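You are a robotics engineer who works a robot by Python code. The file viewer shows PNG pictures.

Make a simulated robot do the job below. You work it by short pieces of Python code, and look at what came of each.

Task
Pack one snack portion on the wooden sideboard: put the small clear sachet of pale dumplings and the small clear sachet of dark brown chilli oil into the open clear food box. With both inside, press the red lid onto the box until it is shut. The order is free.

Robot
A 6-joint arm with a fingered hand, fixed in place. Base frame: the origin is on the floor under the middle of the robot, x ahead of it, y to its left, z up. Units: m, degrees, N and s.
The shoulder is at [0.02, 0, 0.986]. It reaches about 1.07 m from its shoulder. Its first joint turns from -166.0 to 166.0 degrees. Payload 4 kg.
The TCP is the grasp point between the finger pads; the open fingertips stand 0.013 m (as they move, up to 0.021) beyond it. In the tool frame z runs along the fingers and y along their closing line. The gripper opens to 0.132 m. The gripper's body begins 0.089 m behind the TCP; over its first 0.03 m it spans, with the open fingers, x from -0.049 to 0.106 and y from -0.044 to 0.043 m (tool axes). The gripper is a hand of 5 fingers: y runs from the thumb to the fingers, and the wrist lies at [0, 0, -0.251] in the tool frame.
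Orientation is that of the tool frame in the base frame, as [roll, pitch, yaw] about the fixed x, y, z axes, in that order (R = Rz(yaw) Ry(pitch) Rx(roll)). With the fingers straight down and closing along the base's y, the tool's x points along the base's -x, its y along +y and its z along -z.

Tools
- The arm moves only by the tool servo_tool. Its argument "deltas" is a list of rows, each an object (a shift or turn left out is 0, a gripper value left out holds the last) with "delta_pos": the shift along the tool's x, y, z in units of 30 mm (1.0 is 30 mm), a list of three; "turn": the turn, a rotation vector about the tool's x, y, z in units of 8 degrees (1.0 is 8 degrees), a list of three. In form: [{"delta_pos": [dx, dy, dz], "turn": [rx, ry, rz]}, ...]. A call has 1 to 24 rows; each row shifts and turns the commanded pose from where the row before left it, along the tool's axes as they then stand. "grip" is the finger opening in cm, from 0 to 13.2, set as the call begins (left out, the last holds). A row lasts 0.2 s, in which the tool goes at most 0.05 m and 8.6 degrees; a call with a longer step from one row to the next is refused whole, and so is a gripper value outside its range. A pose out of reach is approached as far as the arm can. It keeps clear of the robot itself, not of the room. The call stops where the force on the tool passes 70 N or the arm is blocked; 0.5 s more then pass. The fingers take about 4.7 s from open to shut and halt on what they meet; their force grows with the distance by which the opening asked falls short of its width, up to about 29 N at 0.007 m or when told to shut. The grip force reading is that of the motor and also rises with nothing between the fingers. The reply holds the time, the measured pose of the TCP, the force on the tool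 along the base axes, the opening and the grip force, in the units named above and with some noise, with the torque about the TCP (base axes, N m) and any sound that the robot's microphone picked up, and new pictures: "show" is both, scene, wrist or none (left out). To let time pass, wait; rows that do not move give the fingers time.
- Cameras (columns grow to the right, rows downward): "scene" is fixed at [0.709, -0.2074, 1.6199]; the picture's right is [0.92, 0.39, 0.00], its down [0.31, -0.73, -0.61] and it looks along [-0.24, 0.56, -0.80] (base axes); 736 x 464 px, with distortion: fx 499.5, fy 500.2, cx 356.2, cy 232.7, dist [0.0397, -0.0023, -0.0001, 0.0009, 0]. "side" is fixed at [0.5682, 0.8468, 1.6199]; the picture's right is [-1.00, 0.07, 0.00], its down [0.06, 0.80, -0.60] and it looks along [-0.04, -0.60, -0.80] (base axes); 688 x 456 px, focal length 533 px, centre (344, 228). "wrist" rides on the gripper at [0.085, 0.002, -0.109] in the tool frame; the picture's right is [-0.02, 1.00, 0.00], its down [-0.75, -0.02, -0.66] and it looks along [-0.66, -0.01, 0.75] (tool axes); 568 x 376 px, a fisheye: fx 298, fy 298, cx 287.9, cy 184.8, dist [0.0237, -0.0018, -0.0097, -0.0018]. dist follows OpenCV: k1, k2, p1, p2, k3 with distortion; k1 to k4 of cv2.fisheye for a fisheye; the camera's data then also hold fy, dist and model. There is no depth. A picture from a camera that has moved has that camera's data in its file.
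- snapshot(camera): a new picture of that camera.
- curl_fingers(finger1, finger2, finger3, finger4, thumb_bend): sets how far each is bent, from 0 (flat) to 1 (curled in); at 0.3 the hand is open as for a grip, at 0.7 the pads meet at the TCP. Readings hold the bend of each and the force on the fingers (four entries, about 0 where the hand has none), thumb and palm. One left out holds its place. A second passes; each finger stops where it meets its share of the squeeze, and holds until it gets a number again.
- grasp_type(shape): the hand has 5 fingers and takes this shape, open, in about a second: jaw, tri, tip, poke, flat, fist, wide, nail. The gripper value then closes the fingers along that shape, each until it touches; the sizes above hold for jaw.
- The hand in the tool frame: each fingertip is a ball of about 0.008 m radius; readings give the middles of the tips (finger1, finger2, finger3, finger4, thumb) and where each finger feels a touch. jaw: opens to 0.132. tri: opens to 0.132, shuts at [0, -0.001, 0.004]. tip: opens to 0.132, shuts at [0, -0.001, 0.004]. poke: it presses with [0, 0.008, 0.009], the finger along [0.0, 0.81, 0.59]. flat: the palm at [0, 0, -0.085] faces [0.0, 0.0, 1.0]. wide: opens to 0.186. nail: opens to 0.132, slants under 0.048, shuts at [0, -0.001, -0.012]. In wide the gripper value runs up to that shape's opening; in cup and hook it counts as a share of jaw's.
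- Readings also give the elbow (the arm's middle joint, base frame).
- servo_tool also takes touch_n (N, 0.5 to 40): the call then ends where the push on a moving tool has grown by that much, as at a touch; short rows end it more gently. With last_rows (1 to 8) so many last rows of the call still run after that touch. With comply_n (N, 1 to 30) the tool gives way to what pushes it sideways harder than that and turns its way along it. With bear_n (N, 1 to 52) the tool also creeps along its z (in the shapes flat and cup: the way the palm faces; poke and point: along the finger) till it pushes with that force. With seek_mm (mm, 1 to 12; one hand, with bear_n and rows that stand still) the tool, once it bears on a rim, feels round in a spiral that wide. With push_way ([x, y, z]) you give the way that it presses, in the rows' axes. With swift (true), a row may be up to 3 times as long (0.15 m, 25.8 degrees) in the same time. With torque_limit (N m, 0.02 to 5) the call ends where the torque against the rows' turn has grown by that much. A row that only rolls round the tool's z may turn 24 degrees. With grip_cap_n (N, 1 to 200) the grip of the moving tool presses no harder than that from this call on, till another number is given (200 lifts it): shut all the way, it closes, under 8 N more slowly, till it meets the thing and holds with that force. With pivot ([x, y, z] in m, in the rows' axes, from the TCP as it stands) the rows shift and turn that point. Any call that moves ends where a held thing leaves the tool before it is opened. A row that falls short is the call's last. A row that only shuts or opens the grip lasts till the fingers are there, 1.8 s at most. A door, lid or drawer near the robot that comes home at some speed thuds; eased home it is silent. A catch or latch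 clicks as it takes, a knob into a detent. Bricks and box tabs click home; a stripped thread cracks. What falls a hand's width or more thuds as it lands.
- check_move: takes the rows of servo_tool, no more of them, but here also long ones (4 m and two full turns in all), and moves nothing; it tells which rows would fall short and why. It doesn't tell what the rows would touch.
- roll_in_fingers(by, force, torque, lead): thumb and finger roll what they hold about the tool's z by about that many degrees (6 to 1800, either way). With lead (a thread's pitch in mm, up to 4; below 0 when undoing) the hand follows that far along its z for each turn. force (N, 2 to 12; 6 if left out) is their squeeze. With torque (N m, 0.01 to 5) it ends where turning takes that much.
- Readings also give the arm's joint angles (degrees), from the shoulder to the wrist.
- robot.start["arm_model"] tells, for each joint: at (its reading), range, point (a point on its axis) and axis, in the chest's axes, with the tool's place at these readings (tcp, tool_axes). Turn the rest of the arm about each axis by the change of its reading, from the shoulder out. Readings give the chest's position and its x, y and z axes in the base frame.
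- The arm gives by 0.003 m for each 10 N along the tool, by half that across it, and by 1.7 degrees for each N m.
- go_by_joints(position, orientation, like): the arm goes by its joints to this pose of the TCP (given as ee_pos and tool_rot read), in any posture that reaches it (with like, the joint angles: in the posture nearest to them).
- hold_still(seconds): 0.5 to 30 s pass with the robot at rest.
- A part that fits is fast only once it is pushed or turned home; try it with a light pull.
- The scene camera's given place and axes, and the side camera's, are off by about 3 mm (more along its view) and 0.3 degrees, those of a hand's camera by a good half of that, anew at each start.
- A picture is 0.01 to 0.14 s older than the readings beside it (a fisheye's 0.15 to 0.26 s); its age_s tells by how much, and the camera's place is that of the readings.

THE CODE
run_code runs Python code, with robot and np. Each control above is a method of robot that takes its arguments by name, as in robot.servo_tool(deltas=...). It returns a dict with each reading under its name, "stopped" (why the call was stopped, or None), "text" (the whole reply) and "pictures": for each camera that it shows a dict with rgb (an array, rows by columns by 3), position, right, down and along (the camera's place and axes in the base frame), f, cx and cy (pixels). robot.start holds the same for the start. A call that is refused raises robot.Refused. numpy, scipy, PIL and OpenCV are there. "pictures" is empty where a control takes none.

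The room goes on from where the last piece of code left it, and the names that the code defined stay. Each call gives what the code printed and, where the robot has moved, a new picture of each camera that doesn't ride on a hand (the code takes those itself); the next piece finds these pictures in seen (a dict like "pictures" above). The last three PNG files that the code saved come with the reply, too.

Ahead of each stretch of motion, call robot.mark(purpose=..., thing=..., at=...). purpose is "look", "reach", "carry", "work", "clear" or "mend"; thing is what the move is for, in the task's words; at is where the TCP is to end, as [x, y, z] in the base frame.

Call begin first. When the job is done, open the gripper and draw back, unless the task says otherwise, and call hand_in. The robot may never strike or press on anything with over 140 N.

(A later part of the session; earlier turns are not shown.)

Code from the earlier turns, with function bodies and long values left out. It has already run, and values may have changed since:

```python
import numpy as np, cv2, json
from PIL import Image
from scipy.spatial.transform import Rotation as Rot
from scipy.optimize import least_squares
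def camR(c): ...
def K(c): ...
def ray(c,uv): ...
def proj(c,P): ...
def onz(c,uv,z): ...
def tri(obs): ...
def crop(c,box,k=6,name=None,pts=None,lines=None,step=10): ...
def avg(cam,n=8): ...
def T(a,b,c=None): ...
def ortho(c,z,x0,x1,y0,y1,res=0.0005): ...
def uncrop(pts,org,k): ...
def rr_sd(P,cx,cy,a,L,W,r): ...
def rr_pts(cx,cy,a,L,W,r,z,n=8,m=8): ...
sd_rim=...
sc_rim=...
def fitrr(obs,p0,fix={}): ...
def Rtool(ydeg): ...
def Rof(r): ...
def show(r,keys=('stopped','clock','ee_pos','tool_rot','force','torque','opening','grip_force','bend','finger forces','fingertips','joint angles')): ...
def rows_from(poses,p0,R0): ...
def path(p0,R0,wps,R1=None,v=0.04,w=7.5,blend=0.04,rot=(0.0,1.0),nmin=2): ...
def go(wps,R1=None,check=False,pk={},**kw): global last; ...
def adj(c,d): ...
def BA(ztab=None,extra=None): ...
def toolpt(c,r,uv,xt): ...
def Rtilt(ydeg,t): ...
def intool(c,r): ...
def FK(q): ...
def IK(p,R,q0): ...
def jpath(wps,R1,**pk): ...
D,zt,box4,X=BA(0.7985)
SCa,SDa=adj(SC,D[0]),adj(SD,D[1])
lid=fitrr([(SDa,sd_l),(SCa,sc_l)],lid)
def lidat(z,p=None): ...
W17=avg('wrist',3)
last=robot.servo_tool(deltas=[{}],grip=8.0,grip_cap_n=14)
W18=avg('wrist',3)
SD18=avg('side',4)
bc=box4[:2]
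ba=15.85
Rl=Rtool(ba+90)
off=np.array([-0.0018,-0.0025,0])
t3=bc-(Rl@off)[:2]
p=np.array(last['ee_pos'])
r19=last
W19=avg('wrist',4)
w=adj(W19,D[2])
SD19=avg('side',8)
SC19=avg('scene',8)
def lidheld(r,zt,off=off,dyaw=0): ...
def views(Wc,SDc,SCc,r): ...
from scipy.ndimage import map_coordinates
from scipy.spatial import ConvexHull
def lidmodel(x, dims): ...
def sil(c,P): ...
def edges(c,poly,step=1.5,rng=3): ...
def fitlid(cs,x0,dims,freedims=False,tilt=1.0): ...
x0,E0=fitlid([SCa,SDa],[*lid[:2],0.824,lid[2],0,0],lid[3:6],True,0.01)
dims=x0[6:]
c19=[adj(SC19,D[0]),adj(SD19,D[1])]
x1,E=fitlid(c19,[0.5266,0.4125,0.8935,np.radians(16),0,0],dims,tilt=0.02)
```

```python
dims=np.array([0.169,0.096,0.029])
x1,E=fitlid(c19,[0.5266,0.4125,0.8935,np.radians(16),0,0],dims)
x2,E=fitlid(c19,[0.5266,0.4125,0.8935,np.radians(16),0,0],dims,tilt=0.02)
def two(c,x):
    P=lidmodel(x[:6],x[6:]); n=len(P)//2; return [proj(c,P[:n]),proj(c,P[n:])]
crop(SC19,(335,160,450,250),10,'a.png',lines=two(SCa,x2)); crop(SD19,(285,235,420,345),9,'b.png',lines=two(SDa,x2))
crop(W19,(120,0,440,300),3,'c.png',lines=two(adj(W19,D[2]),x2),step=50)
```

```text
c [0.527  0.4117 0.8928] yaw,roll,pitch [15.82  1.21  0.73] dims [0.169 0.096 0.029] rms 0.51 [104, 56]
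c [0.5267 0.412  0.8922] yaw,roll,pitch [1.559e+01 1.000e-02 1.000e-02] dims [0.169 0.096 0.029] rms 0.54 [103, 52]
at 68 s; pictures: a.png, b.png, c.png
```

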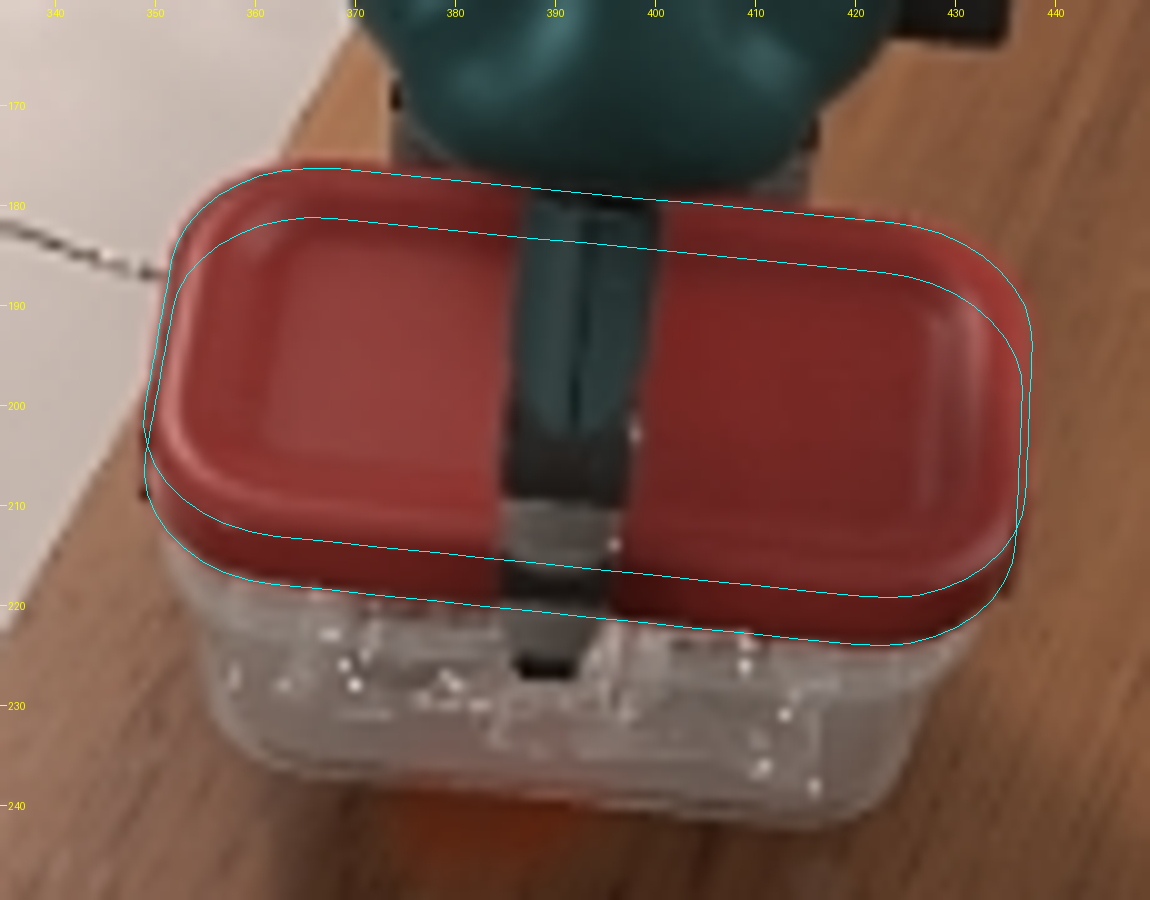

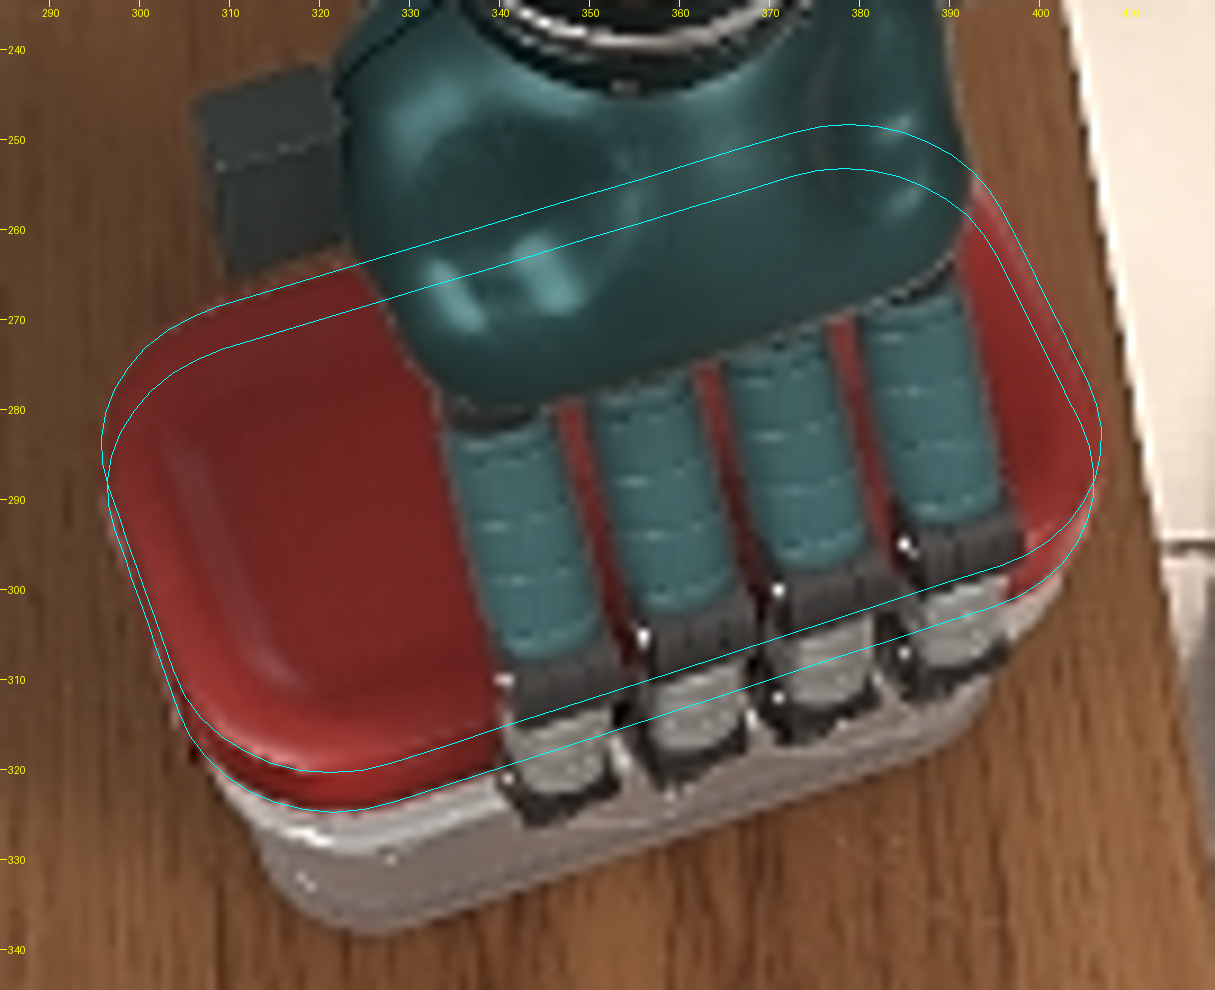

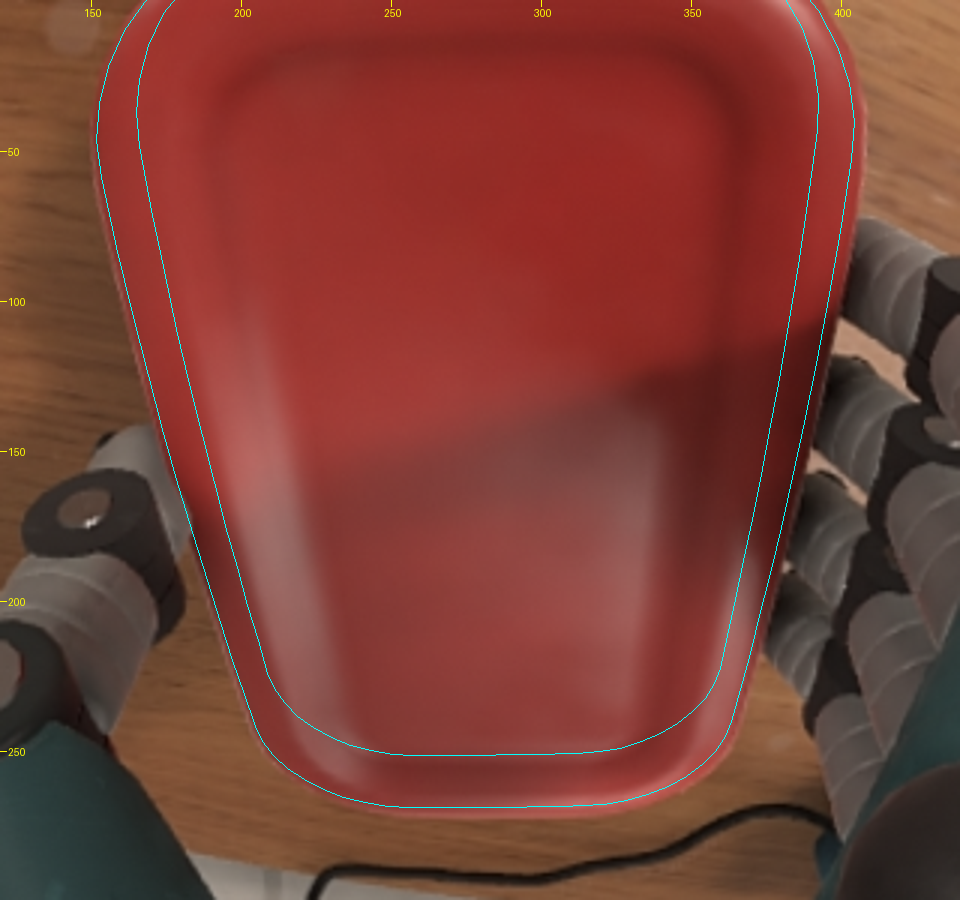

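```python
R=Rof(last)
d0=R.T@np.array([-0.0007,0.0004,-0.003]); d1=R.T@np.array([0,0,-0.003]); d2=R.T@np.array([0,0,-0.0017])
rows=[{'delta_pos':(d0/0.03).tolist()},{'delta_pos':(d1/0.03).tolist()}]+[{'delta_pos':(d2/0.03).tolist()}]*19
last=robot.servo_tool(deltas=rows,touch_n=6); show(last); r20=last
W20=avg('wrist',3); SD20=avg('side',6); SC20=avg('scene',6)
views(W20,SD20,SC20,r20)
```

```text
clock: 71.0
ee_pos: [0.5217, 0.4163, 0.8709]
tool_rot: [-179.8, -0.3, -164.5]
force: [0.0, -0.7, 2.4]
torque: [-0.08, -0.02, -0.01]
opening: 0.0884
grip_force: 13.4
shape: jaw
bend: [0.43, 0.43, 0.44, 0.44, 0.42]
finger forces: [3.3, 3.3, 3.4, 4.1, 14.1, 0.1]
fingertips: [[0.0355, 0.0521, 0.0052], [0.0116, 0.0522, 0.0046], [-0.0116, 0.0519, 0.0049], [-0.0346, 0.0513, 0.0051], [-0.0001, -0.0597, 0.0033]]
touch: [[0.0351, 0.0464, 0.0042], [0.0116, 0.0458, 0.0051], [-0.0115, 0.0465, 0.005], [-0.0334, 0.0452, 0.005], [-0.0001, -0.0523, -0.0002]]
joint angles: [-39.6, 42.6, 0.0, 82.2, 0.1, 55.5, -65.9]
elbow: [0.2813, 0.2167, 1.2899]
joints allow a turn about the tool's z of: [230.0, -100.0]
chest position: [0.0009, 0.0001, 0.9851]
chest axes: [[1.0, 0.0, 0.0], [0.0, 1.0, 0.0], [0.0, 0.0, 1.0]]
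stopped in row 14: the force on the tool changed by as much as was asked; the commanded pose now lies on the row's line, as far along as the tool got
at 71 s; pictures: scene, side, a.png, b.png, c.png
```

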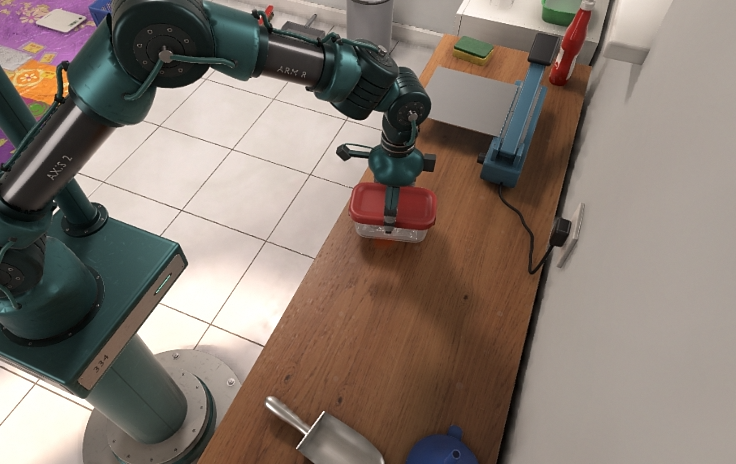

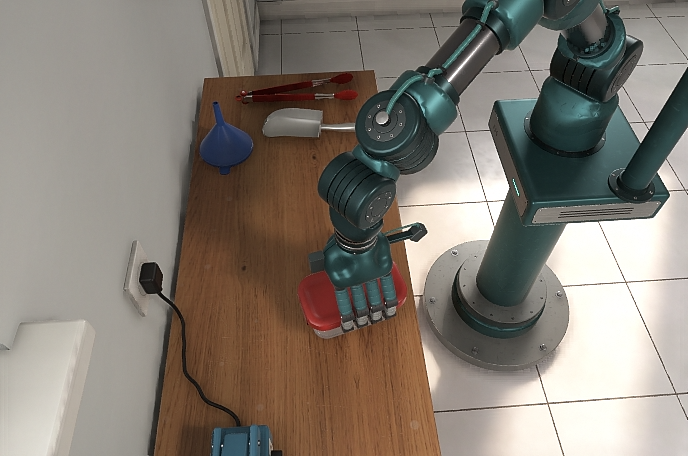

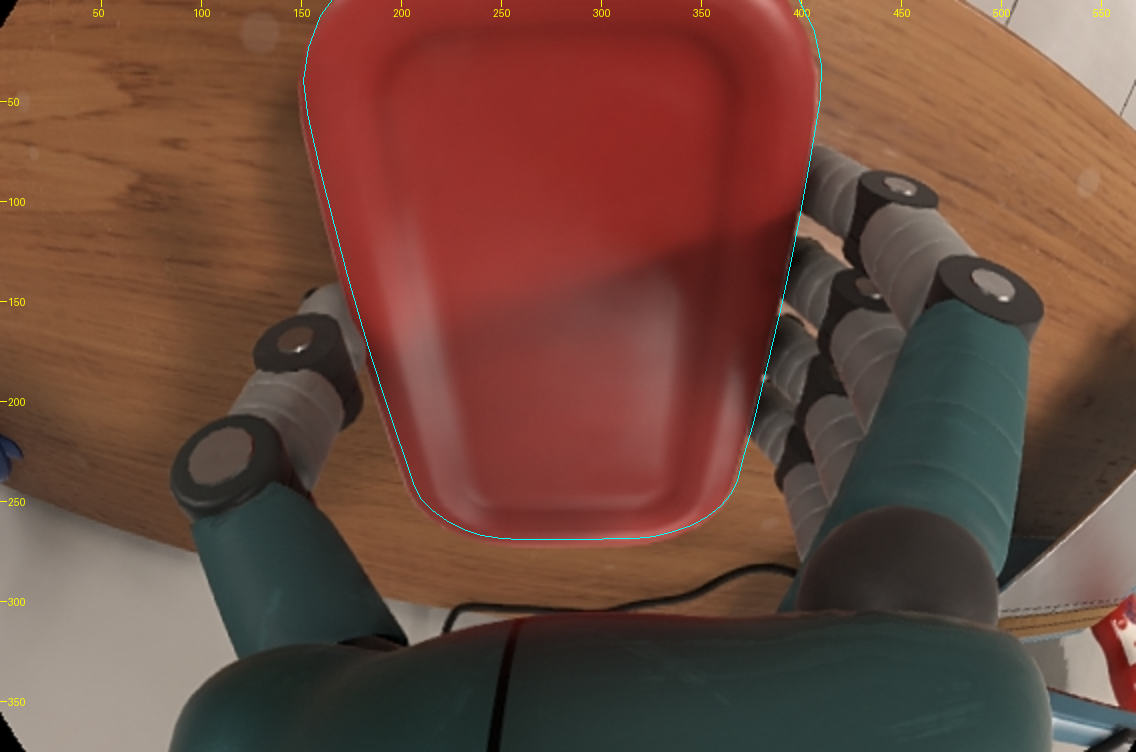

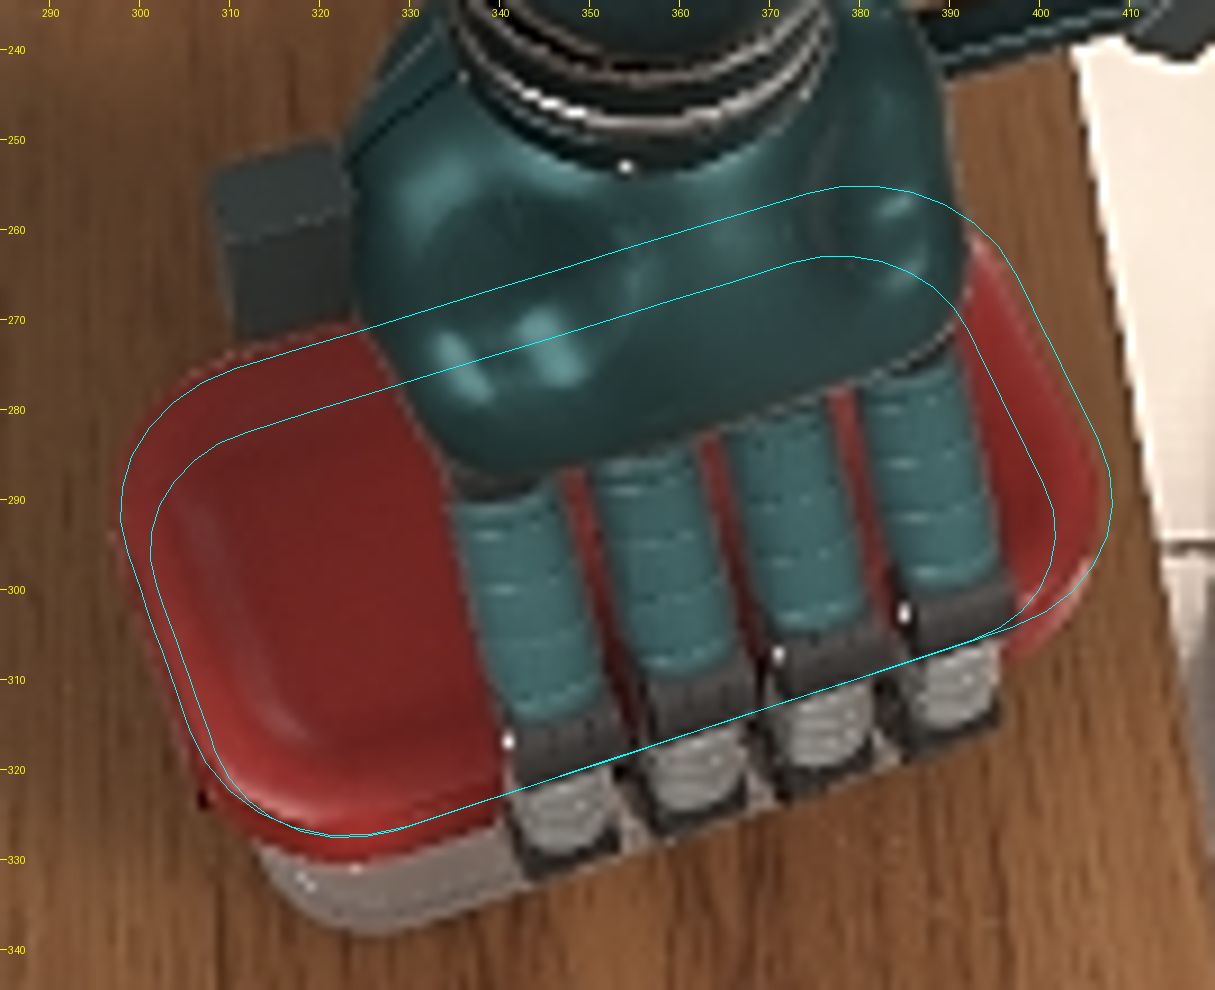

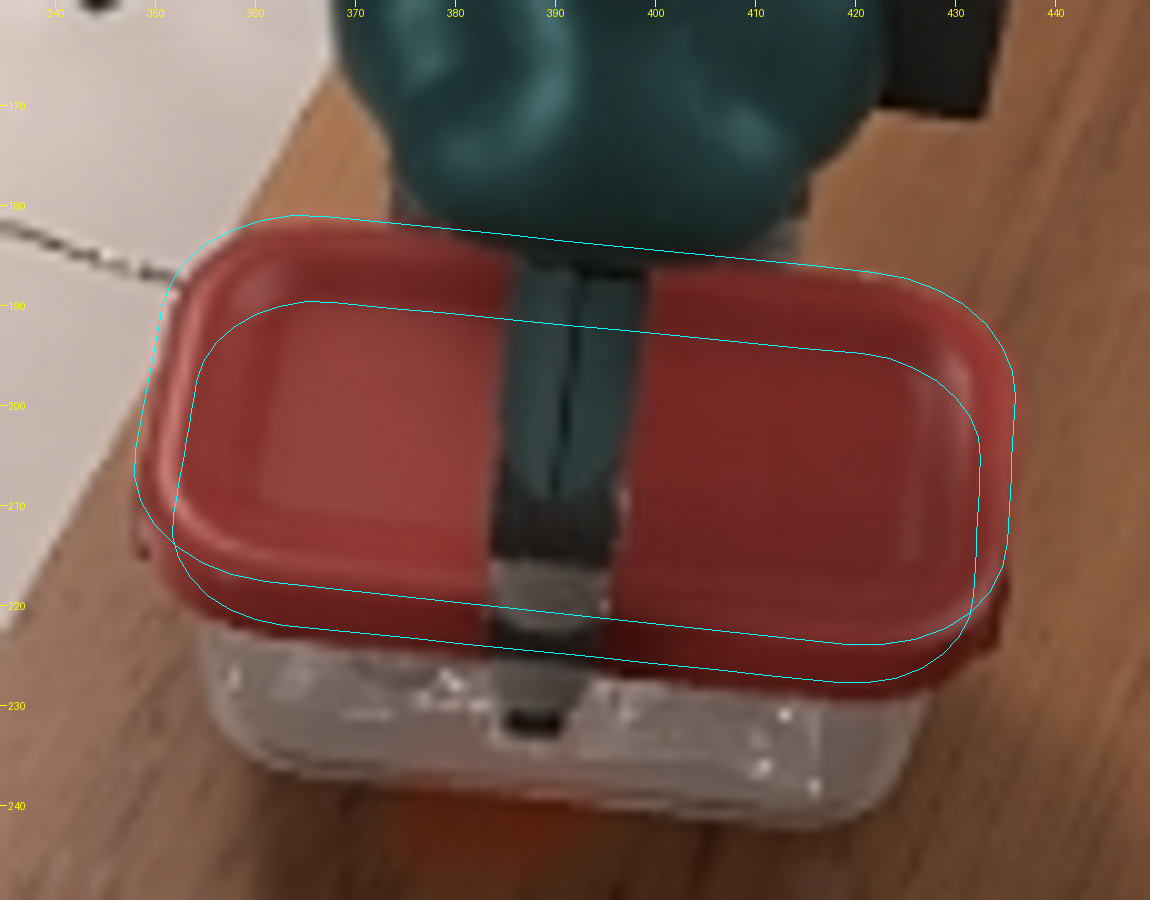

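```python
last=robot.hold_still(seconds=0.6); show(last)
c20=[adj(SC20,D[0]),adj(SD20,D[1])]
y1,E=fitlid(c20,[0.5256,0.4135,0.8745,np.radians(16),0,0],dims)
y2,E=fitlid(c20,[0.5256,0.4135,0.8745,np.radians(16),0,0],dims,tilt=0.02)
def tcp_from_cam(c):
    R0=Rof(robot.start); c0=robot.start['pictures']['wrist']
    Rc=R0.T@camR(c0).T; pc=R0.T@(c0['position']-np.array(robot.start['ee_pos']))
    R=camR(c).T@Rc.T; return (np.array(c['position'])-R@pc).round(4),Rot.from_matrix(R).as_euler('xyz',degrees=True).round(2)
print(tcp_from_cam(W18),tcp_from_cam(W19),tcp_from_cam(W20))
# lid pose in the hand from the wrist silhouette
def wedges(c,poly):
    im=np.asarray(c['rgb']).astype(float); red=(im[...,0]-2*im[...,1]+im[...,2])/(im.sum(2)+1); out=[]
    pl=np.r_[poly,poly[:1]]; S=np.r_[0,np.cumsum(np.linalg.norm(np.diff(pl,axis=0),axis=1))]
    at=lambda s:np.array([np.interp(s%S[-1],S,pl[:,k]) for k in(0,1)])
    for s in np.arange(0,S[-1],4):
        p=at(s); t=at(s+2)-at(s-2); t/=np.linalg.norm(t); n=np.array([t[1],-t[0]])
        if n@(p-poly.mean(0))<0:n=-n
        if p[1]<8: continue
        ds=np.linspace(-8,8,49); q=p+ds[:,None]*n
        g=map_coordinates(red,[q[:,1],q[:,0]],order=1); gi,go_=g[6:12].mean(),g[-8:].mean()
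        if gi-go_<0.08: continue
        mid=go_+0.4*(gi-go_); idx=np.where((g[:-1]>mid)&(g[1:]<=mid))[0]
        if len(idx)==1: out.append(p+n*ds[idx[0]])
    return np.array(out)
def fitw(c,x0,dm,free=False):
    c=adj(c,D[2]); x=np.r_[x0,dm]
    for it in range(3):
        e=wedges(c,sil(c,lidmodel(x[:6],x[6:]))[0])
        def f(y):
            _,eq=sil(c,lidmodel(y[:6],y[6:]))
            return np.r_[(e@eq[:,:2].T+eq[:,2]).max(1),(y[6:]-dm)*np.array([1e4,1e4,30 if free else 1e4])]
        s=least_squares(f,x,x_scale=0.001,loss='soft_l1',f_scale=0.5); x=s.x
    print('c',x[:3].round(4),'yaw,roll,pitch',np.degrees(x[3:6]).round(2),x[6:].round(4),'rms',np.sqrt(np.mean(s.fun**2)).round(2),len(e)); return x
dm=np.array([0.1705,0.0966,0.029])
fitw(W17,[*lid[:2],0.824,lid[2],0,0],dm); fitw(W18,[*lid[:2],0.824,lid[2],0,0],dm)
fitw(W19,[0.5266,0.4125,0.8935,np.radians(16),0,0],dm); fitw(W20,[0.5256,0.4135,0.8745,np.radians(16),0,0],dm)
```

```text
clock: 71.6
ee_pos: [0.5217, 0.4163, 0.8709]
tool_rot: [-179.8, -0.3, -164.5]
force: [-0.7, 0.3, 2.5]
mean force: [-0.22, 0.12, 2.09]
torque: [-0.08, -0.02, -0.03]
opening: 0.0884
grip_force: 14.3
shape: jaw
bend: [0.43, 0.43, 0.44, 0.44, 0.42]
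finger forces: [3.3, 3.2, 3.4, 4.3, 14.0, 0.1]
fingertips: [[0.0355, 0.0521, 0.0052], [0.0116, 0.0522, 0.0046], [-0.0116, 0.0519, 0.0049], [-0.0346, 0.0513, 0.0051], [-0.0001, -0.0597, 0.0033]]
touch: [[0.0351, 0.0461, 0.005], [0.0113, 0.0459, 0.0052], [-0.0114, 0.0458, 0.0054], [-0.0346, 0.0449, 0.0049], [0.0002, -0.0519, 0.0004]]
joint angles: [-39.6, 42.6, 0.0, 82.2, 0.1, 55.5, -65.9]
elbow: [0.2813, 0.2167, 1.2899]
chest position: [0.0009, 0.0001, 0.9851]
chest axes: [[1.0, 0.0, 0.0], [0.0, 1.0, 0.0], [0.0, 0.0, 1.0]]
c [0.5259 0.4126 0.8741] yaw,roll,pitch [15.52  0.29  0.83] dims [0.169 0.096 0.029] rms 0.44 [101, 59]
c [0.5257 0.4129 0.8736] yaw,roll,pitch [1.506e+01 0.000e+00 1.000e-02] dims [0.169 0.096 0.029] rms 0.49 [102, 60]
(array([0.5761, 0.2289, 0.8206]), array([-1.7983e+02, -6.0000e-02, -8.9720e+01])) (array([0.5237, 0.4164, 0.8899]), array([-1.7994e+02, -8.0000e-02, -1.6414e+02])) (array([0.5231, 0.4176, 0.8707]), array([-1.7981e+02, -1.3000e-01, -1.6468e+02]))
c [0.5791 0.2313 0.822 ] yaw,roll,pitch [89.98 -0.14  0.27] [0.1705 0.0967 0.0291] rms 0.37 166
c [0.58   0.231  0.8243] yaw,roll,pitch [89.95  0.49  0.18] [0.1705 0.0966 0.0291] rms 0.58 167
c [0.5272 0.4124 0.8943] yaw,roll,pitch [15.75  1.22  0.15] [0.1705 0.0966 0.029 ] rms 0.66 167
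c [0.5266 0.4133 0.8757] yaw,roll,pitch [15.15  0.93  0.16] [0.1705 0.0966 0.029 ] rms 0.61 166
at 72 s; pictures: scene, side
```

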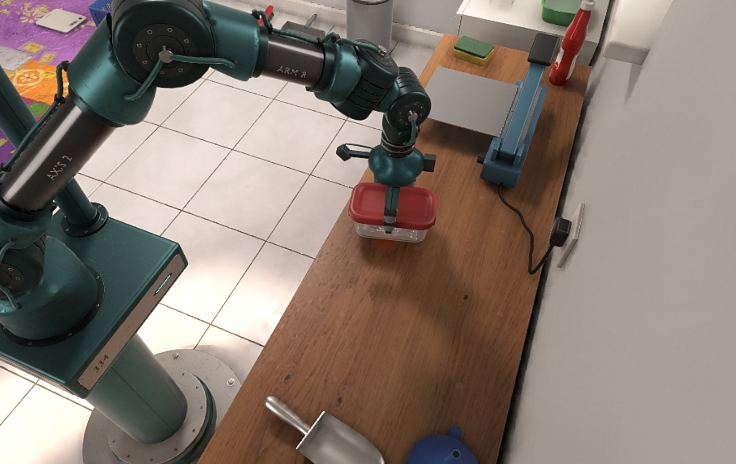

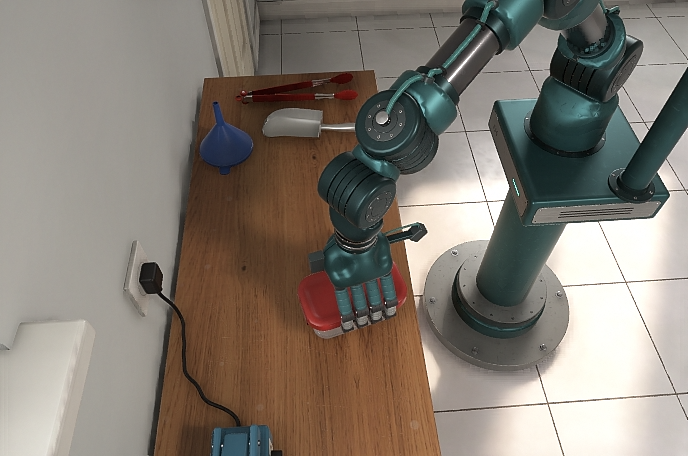

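```python
robot.mark(purpose='work',thing='red lid',at=[0.522,0.416,0.858])
rows=[{'turn':[0.7/8,0,-0.6/8]}]+[{}]*7
last=robot.servo_tool(deltas=rows,bear_n=12); show(last); r21=last
W21=avg('wrist',3); SD21=avg('side',6); SC21=avg('scene',6)
views(W21,SD21,SC21,r21)
zz=last['ee_pos'][2]+0.005
fitw(W21,[0.5256,0.4135,zz,np.radians(16),0,0],dm)
fitlid([adj(SC21,D[0]),adj(SD21,D[1])],[0.5256,0.4135,zz,np.radians(16),0,0],dims);
```

```text
clock: 73.4
ee_pos: [0.5244, 0.4156, 0.8611]
tool_rot: [-179.5, 0.0, -163.9]
force: [-2.5, -1.2, 11.6]
mean force: [-0.68, -0.15, 6.17]
torque: [0.02, -0.02, -0.01]
opening: 0.0879
grip_force: 13.3
shape: jaw
bend: [0.43, 0.44, 0.44, 0.44, 0.42]
finger forces: [3.1, 3.3, 3.3, 4.3, 14.4, 0.0]
fingertips: [[0.0355, 0.0521, 0.0052], [0.0116, 0.0522, 0.0046], [-0.0116, 0.0519, 0.0049], [-0.0346, 0.0513, 0.0051], [-0.0001, -0.0597, 0.0033]]
touch: [[0.0346, 0.0462, 0.0047], [0.0121, 0.0452, 0.0048], [-0.0112, 0.0451, 0.006], [-0.0346, 0.0443, 0.0044], [-0.0002, -0.0521, -0.001]]
joint angles: [-39.9, 43.3, 0.0, 82.6, 0.9, 54.4, -67.0]
elbow: [0.2802, 0.2186, 1.2897]
joints allow a turn about the tool's z of: [240.0, -100.0]
chest position: [0.0008, 0.0, 0.9851]
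chest axes: [[1.0, 0.0, 0.0001], [0.0, 1.0, 0.0001], [-0.0001, -0.0001, 1.0]]
c [0.5267 0.4133 0.8661] yaw,roll,pitch [15.89  0.24 -0.24] [0.1705 0.0966 0.029 ] rms 0.72 168
c [0.5264 0.4122 0.8652] yaw,roll,pitch [16.52 -0.21  0.73] dims [0.169 0.096 0.029] rms 0.4 [98, 49]
at 73 s; pictures: scene, side, a.png, b.png, c.png
```

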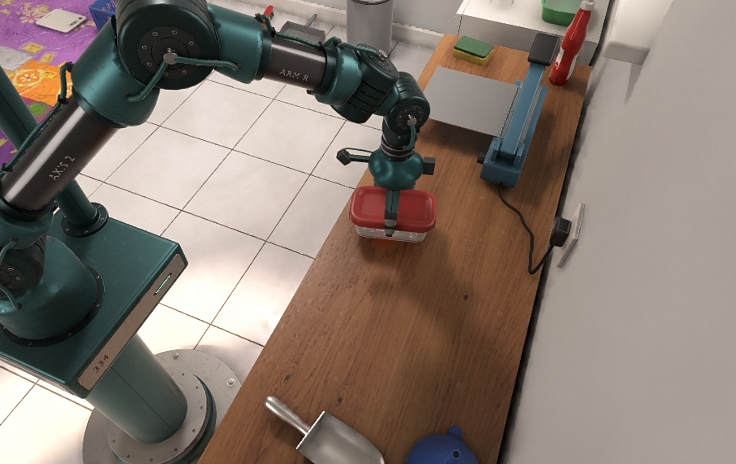

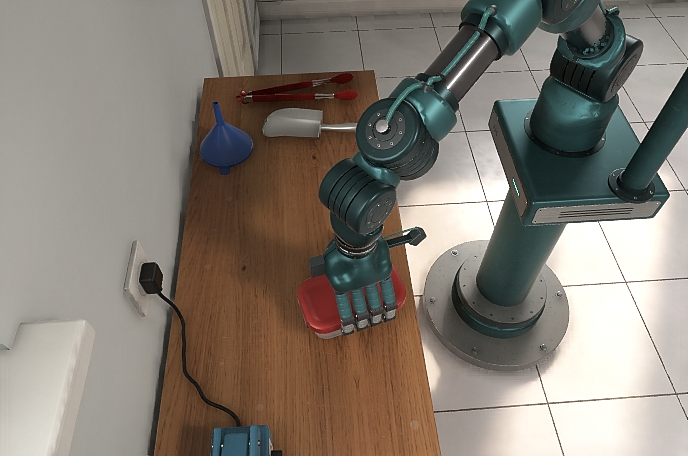

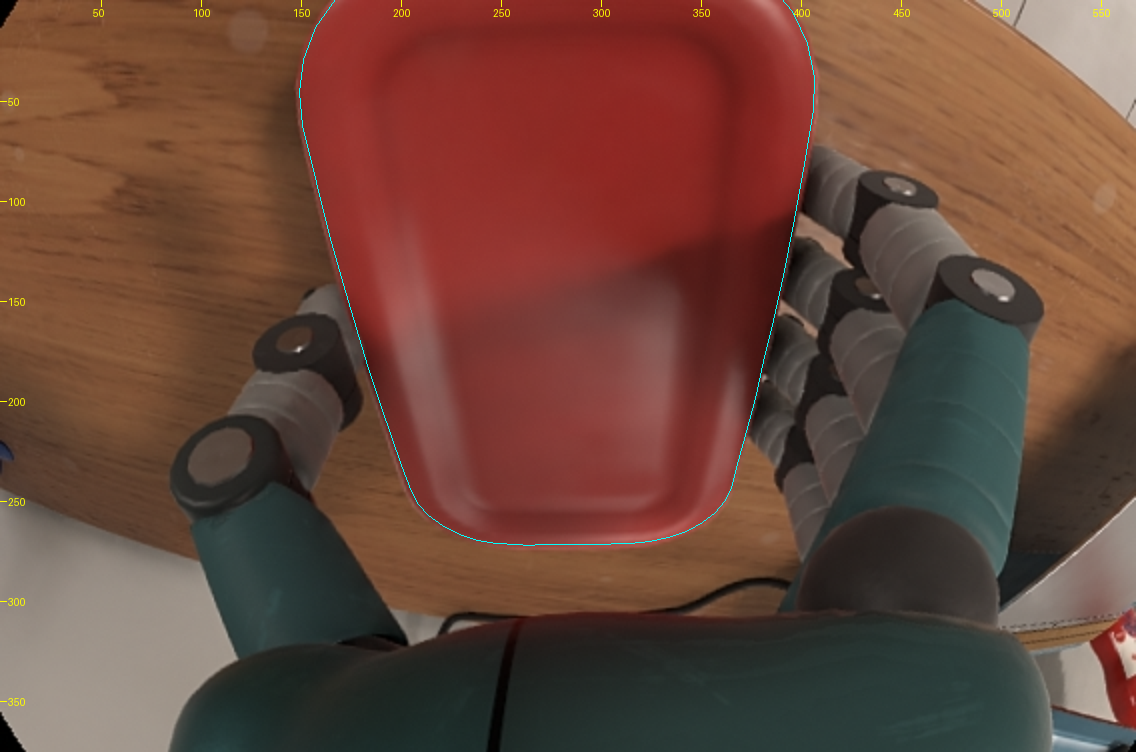

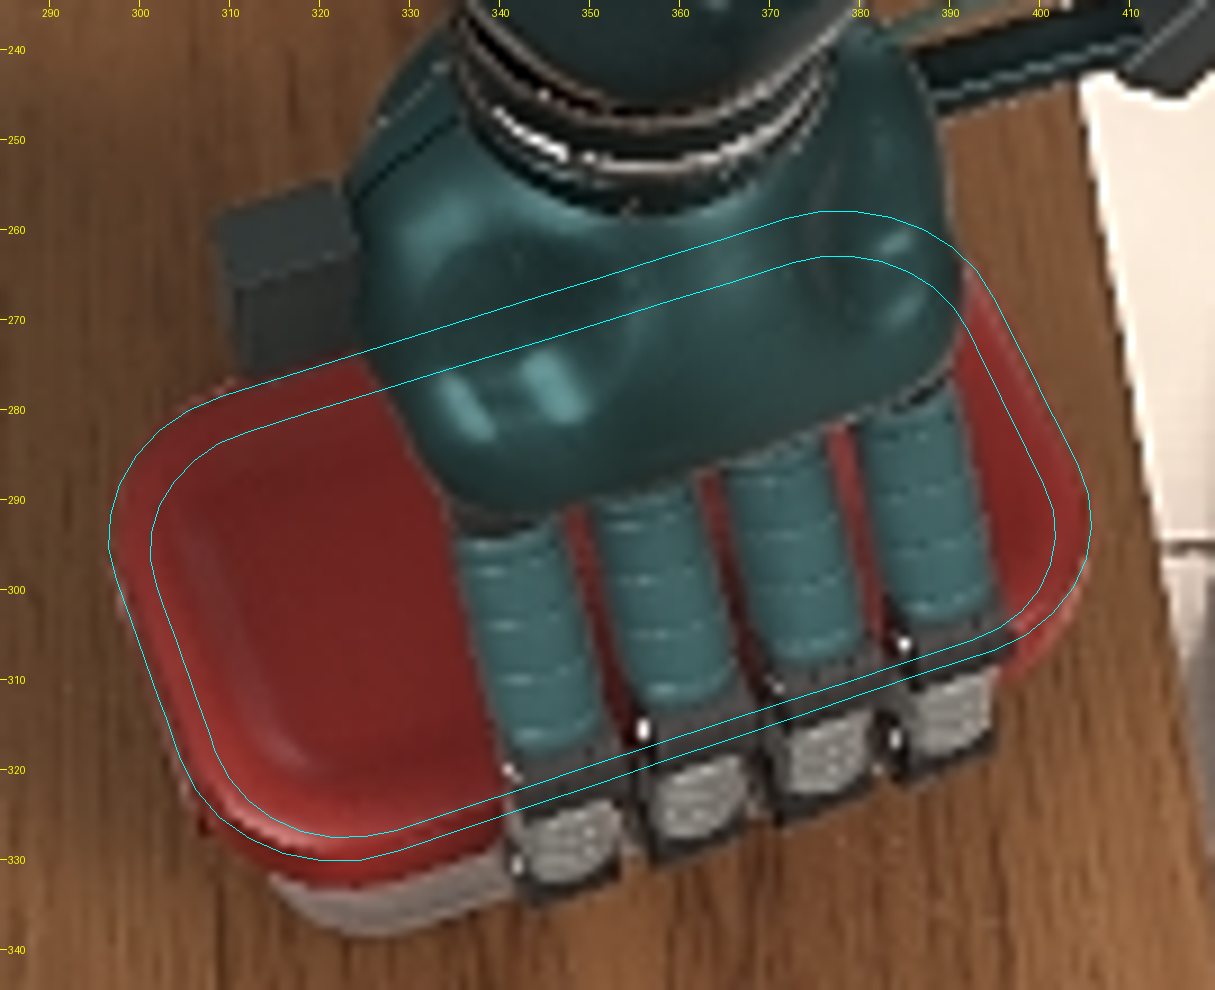

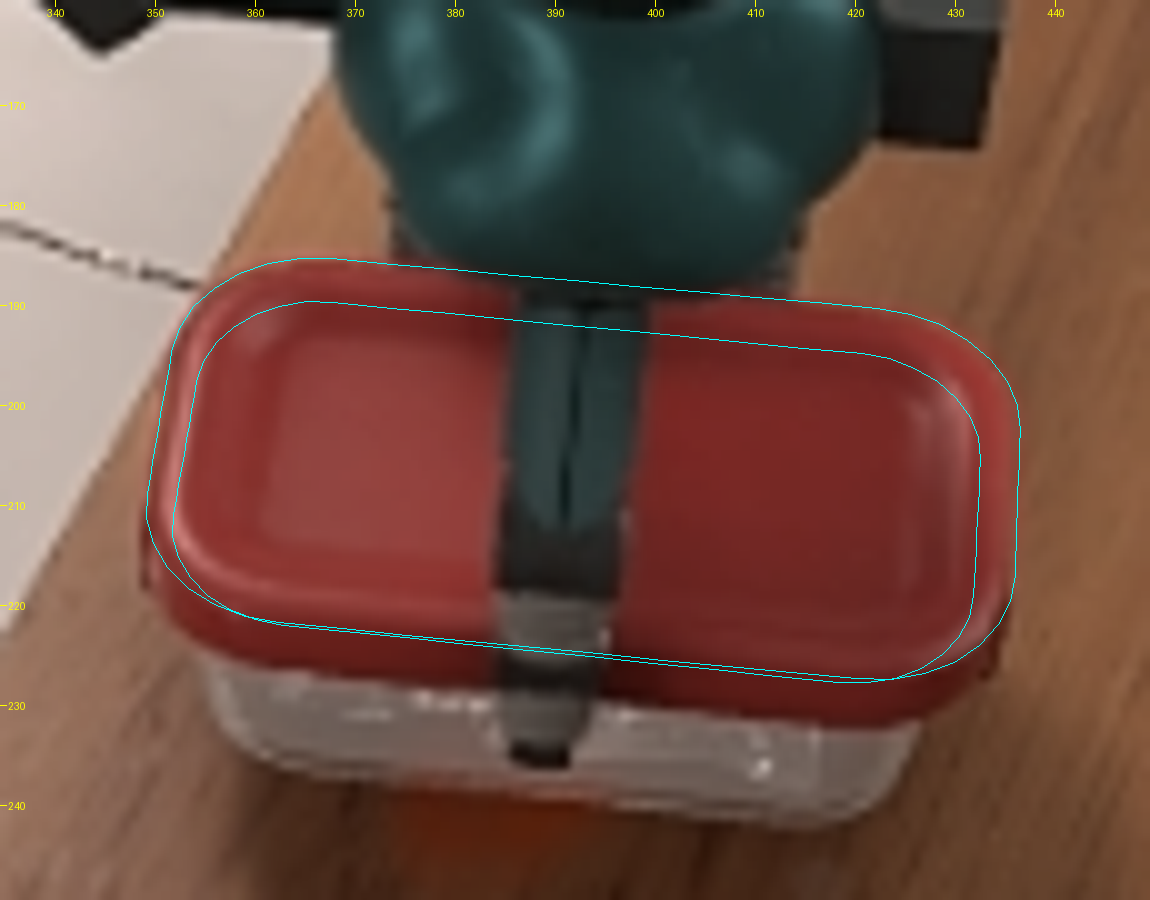

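```python
last=robot.servo_tool(deltas=[{}]*7,bear_n=25,grip=7.0,grip_cap_n=28); show(last); r22=last
def measure():
    global Wn,SDn,SCn
    Wn=avg('wrist',3); SDn=avg('side',6); SCn=avg('scene',6)
    a=fitw(Wn,[0.5266,0.4135,0.865,np.radians(16),0,0],dm)
    b=fitlid([adj(SCn,D[0]),adj(SDn,D[1])],[0.5263,0.4127,a[2]-0.001,np.radians(16),0,0],dims)
    crop(Wn,(0,0,568,376),2,'a.png',step=50); crop(SCn,(335,160,450,250),10,'c.png')
measure()
```

```text
clock: 75.4
ee_pos: [0.5233, 0.4165, 0.8593]
tool_rot: [179.9, 0.2, -164.0]
force: [-2.8, -1.2, 24.1]
mean force: [-2.15, -1.57, 23.9]
torque: [0.32, 0.11, 0.02]
opening: 0.085
grip_force: 28.2
shape: jaw
bend: [0.44, 0.44, 0.44, 0.44, 0.44]
finger forces: [7.7, 7.6, 7.0, 7.9, 31.8, 0.0]
fingertips: [[0.0347, 0.0508, 0.0054], [0.0117, 0.0506, 0.0053], [-0.0114, 0.0505, 0.0047], [-0.0344, 0.0495, 0.0052], [0.0004, -0.0591, 0.0019]]
touch: [[0.0347, 0.0447, 0.0048], [0.0122, 0.0446, 0.0045], [-0.0108, 0.0448, 0.0041], [-0.0354, 0.0444, 0.0052], [0.0001, -0.0523, -0.0022]]
joint angles: [-39.6, 43.3, 0.0, 83.0, 0.0, 53.6, -66.5]
elbow: [0.2833, 0.2176, 1.2875]
joints allow a turn about the tool's z of: [240.0, -100.0]
chest position: [0.0006, -0.0001, 0.9851]
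chest axes: [[1.0, 0.0, 0.0003], [0.0, 1.0, 0.0002], [-0.0003, -0.0002, 1.0]]
heard: snap
c [0.5278 0.4133 0.8657] yaw,roll,pitch [15.84  0.66 -0.06] [0.1705 0.0966 0.029 ] rms 0.83 170
c [0.5267 0.4126 0.8643] yaw,roll,pitch [16.11  0.06  0.64] dims [0.169 0.096 0.029] rms 0.44 [96, 56]
at 75 s; pictures: scene, side, a.png, c.png
```

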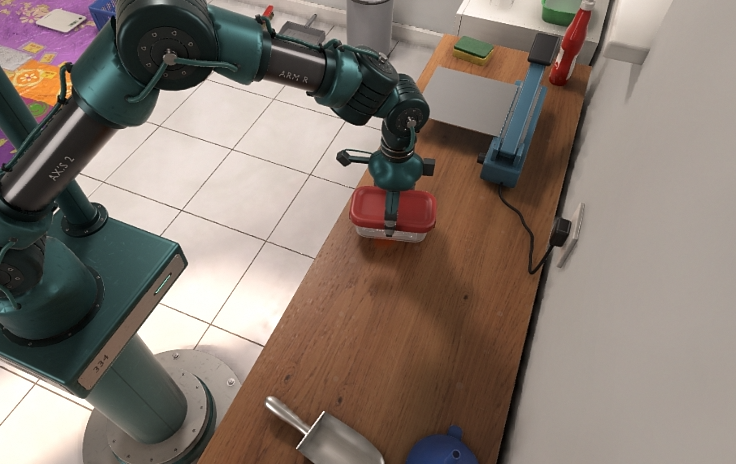

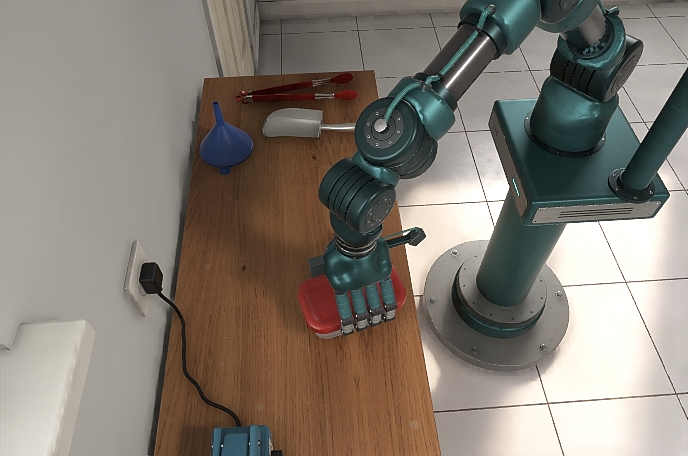

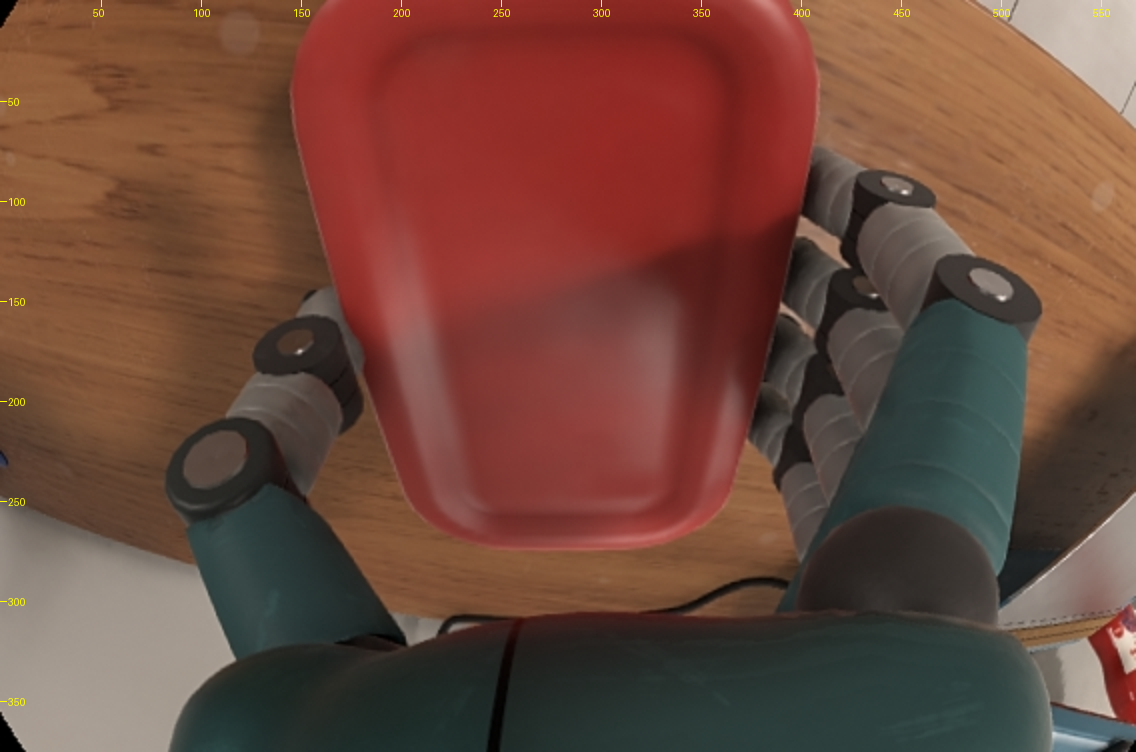

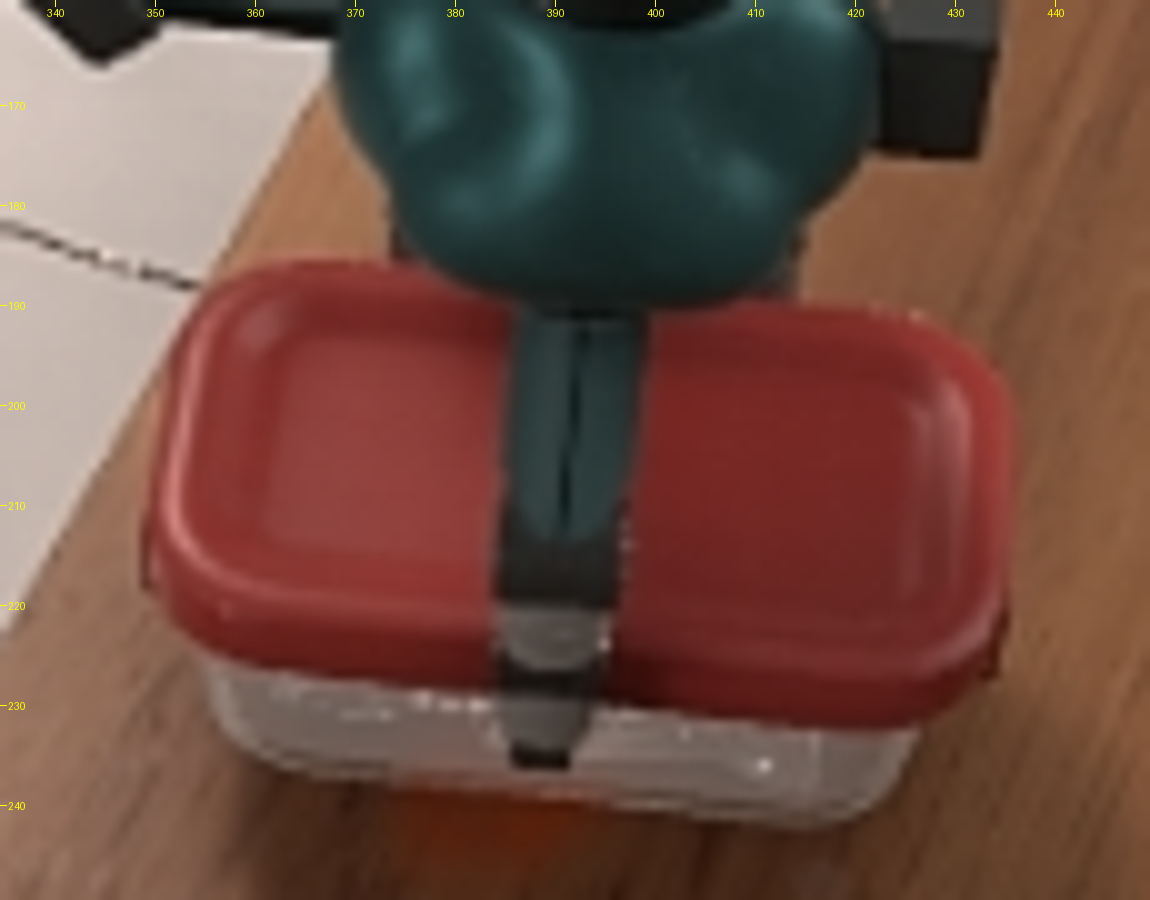

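```python
SC22,SD22=SCn,SDn
robot.mark(purpose='work',thing='red lid',at=[0.523,0.416,0.867])
last=robot.servo_tool(deltas=[{'delta_pos':[0,0,-0.003/0.03]}]*5+[{}]*3); show(last)
measure()
a=crop(SC22,(340,175,445,250),8); b=crop(SCn,(340,175,445,250),8)
im=Image.new('RGB',(a.width*2,a.height)); im.paste(a,(0,0)); im.paste(b,(a.width,0)); im.save('b.png')
```

```text
clock: 77.1
ee_pos: [0.5227, 0.416, 0.8638]
tool_rot: [-179.3, -0.2, -164.0]
force: [-0.8, 0.2, -0.3]
mean force: [-0.12, -0.46, -1.11]
torque: [0.01, 0.02, 0.03]
opening: 0.0845
grip_force: 27.8
shape: jaw
bend: [0.44, 0.44, 0.44, 0.44, 0.44]
finger forces: [7.7, 7.6, 7.2, 8.1, 30.7, 0.0]
fingertips: [[0.0347, 0.0508, 0.0054], [0.0117, 0.0506, 0.0053], [-0.0114, 0.0505, 0.0047], [-0.0344, 0.0495, 0.0052], [0.0004, -0.0591, 0.0019]]
touch: [[0.035, 0.0449, 0.0048], [0.012, 0.0447, 0.004], [-0.0114, 0.0449, 0.0059], [-0.0349, 0.0451, 0.0049], [-0.0005, -0.0522, -0.0019]]
joint angles: [-39.9, 43.1, 0.0, 82.5, 1.0, 54.9, -67.0]
elbow: [0.2818, 0.2189, 1.2901]
joints allow a turn about the tool's z of: [240.0, -100.0]
chest position: [0.0009, 0.0001, 0.9851]
chest axes: [[1.0, 0.0, 0.0], [0.0, 1.0, 0.0], [0.0, 0.0, 1.0]]
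c [0.5265 0.412  0.8677] yaw,roll,pitch [15.71 -0.2   0.48] [0.1705 0.0966 0.029 ] rms 0.73 169
c [0.5263 0.4112 0.8674] yaw,roll,pitch [16.69 -0.78  1.76] dims [0.169 0.096 0.029] rms 0.38 [100, 54]
at 77 s; pictures: scene, side, a.png, c.png, b.png
```

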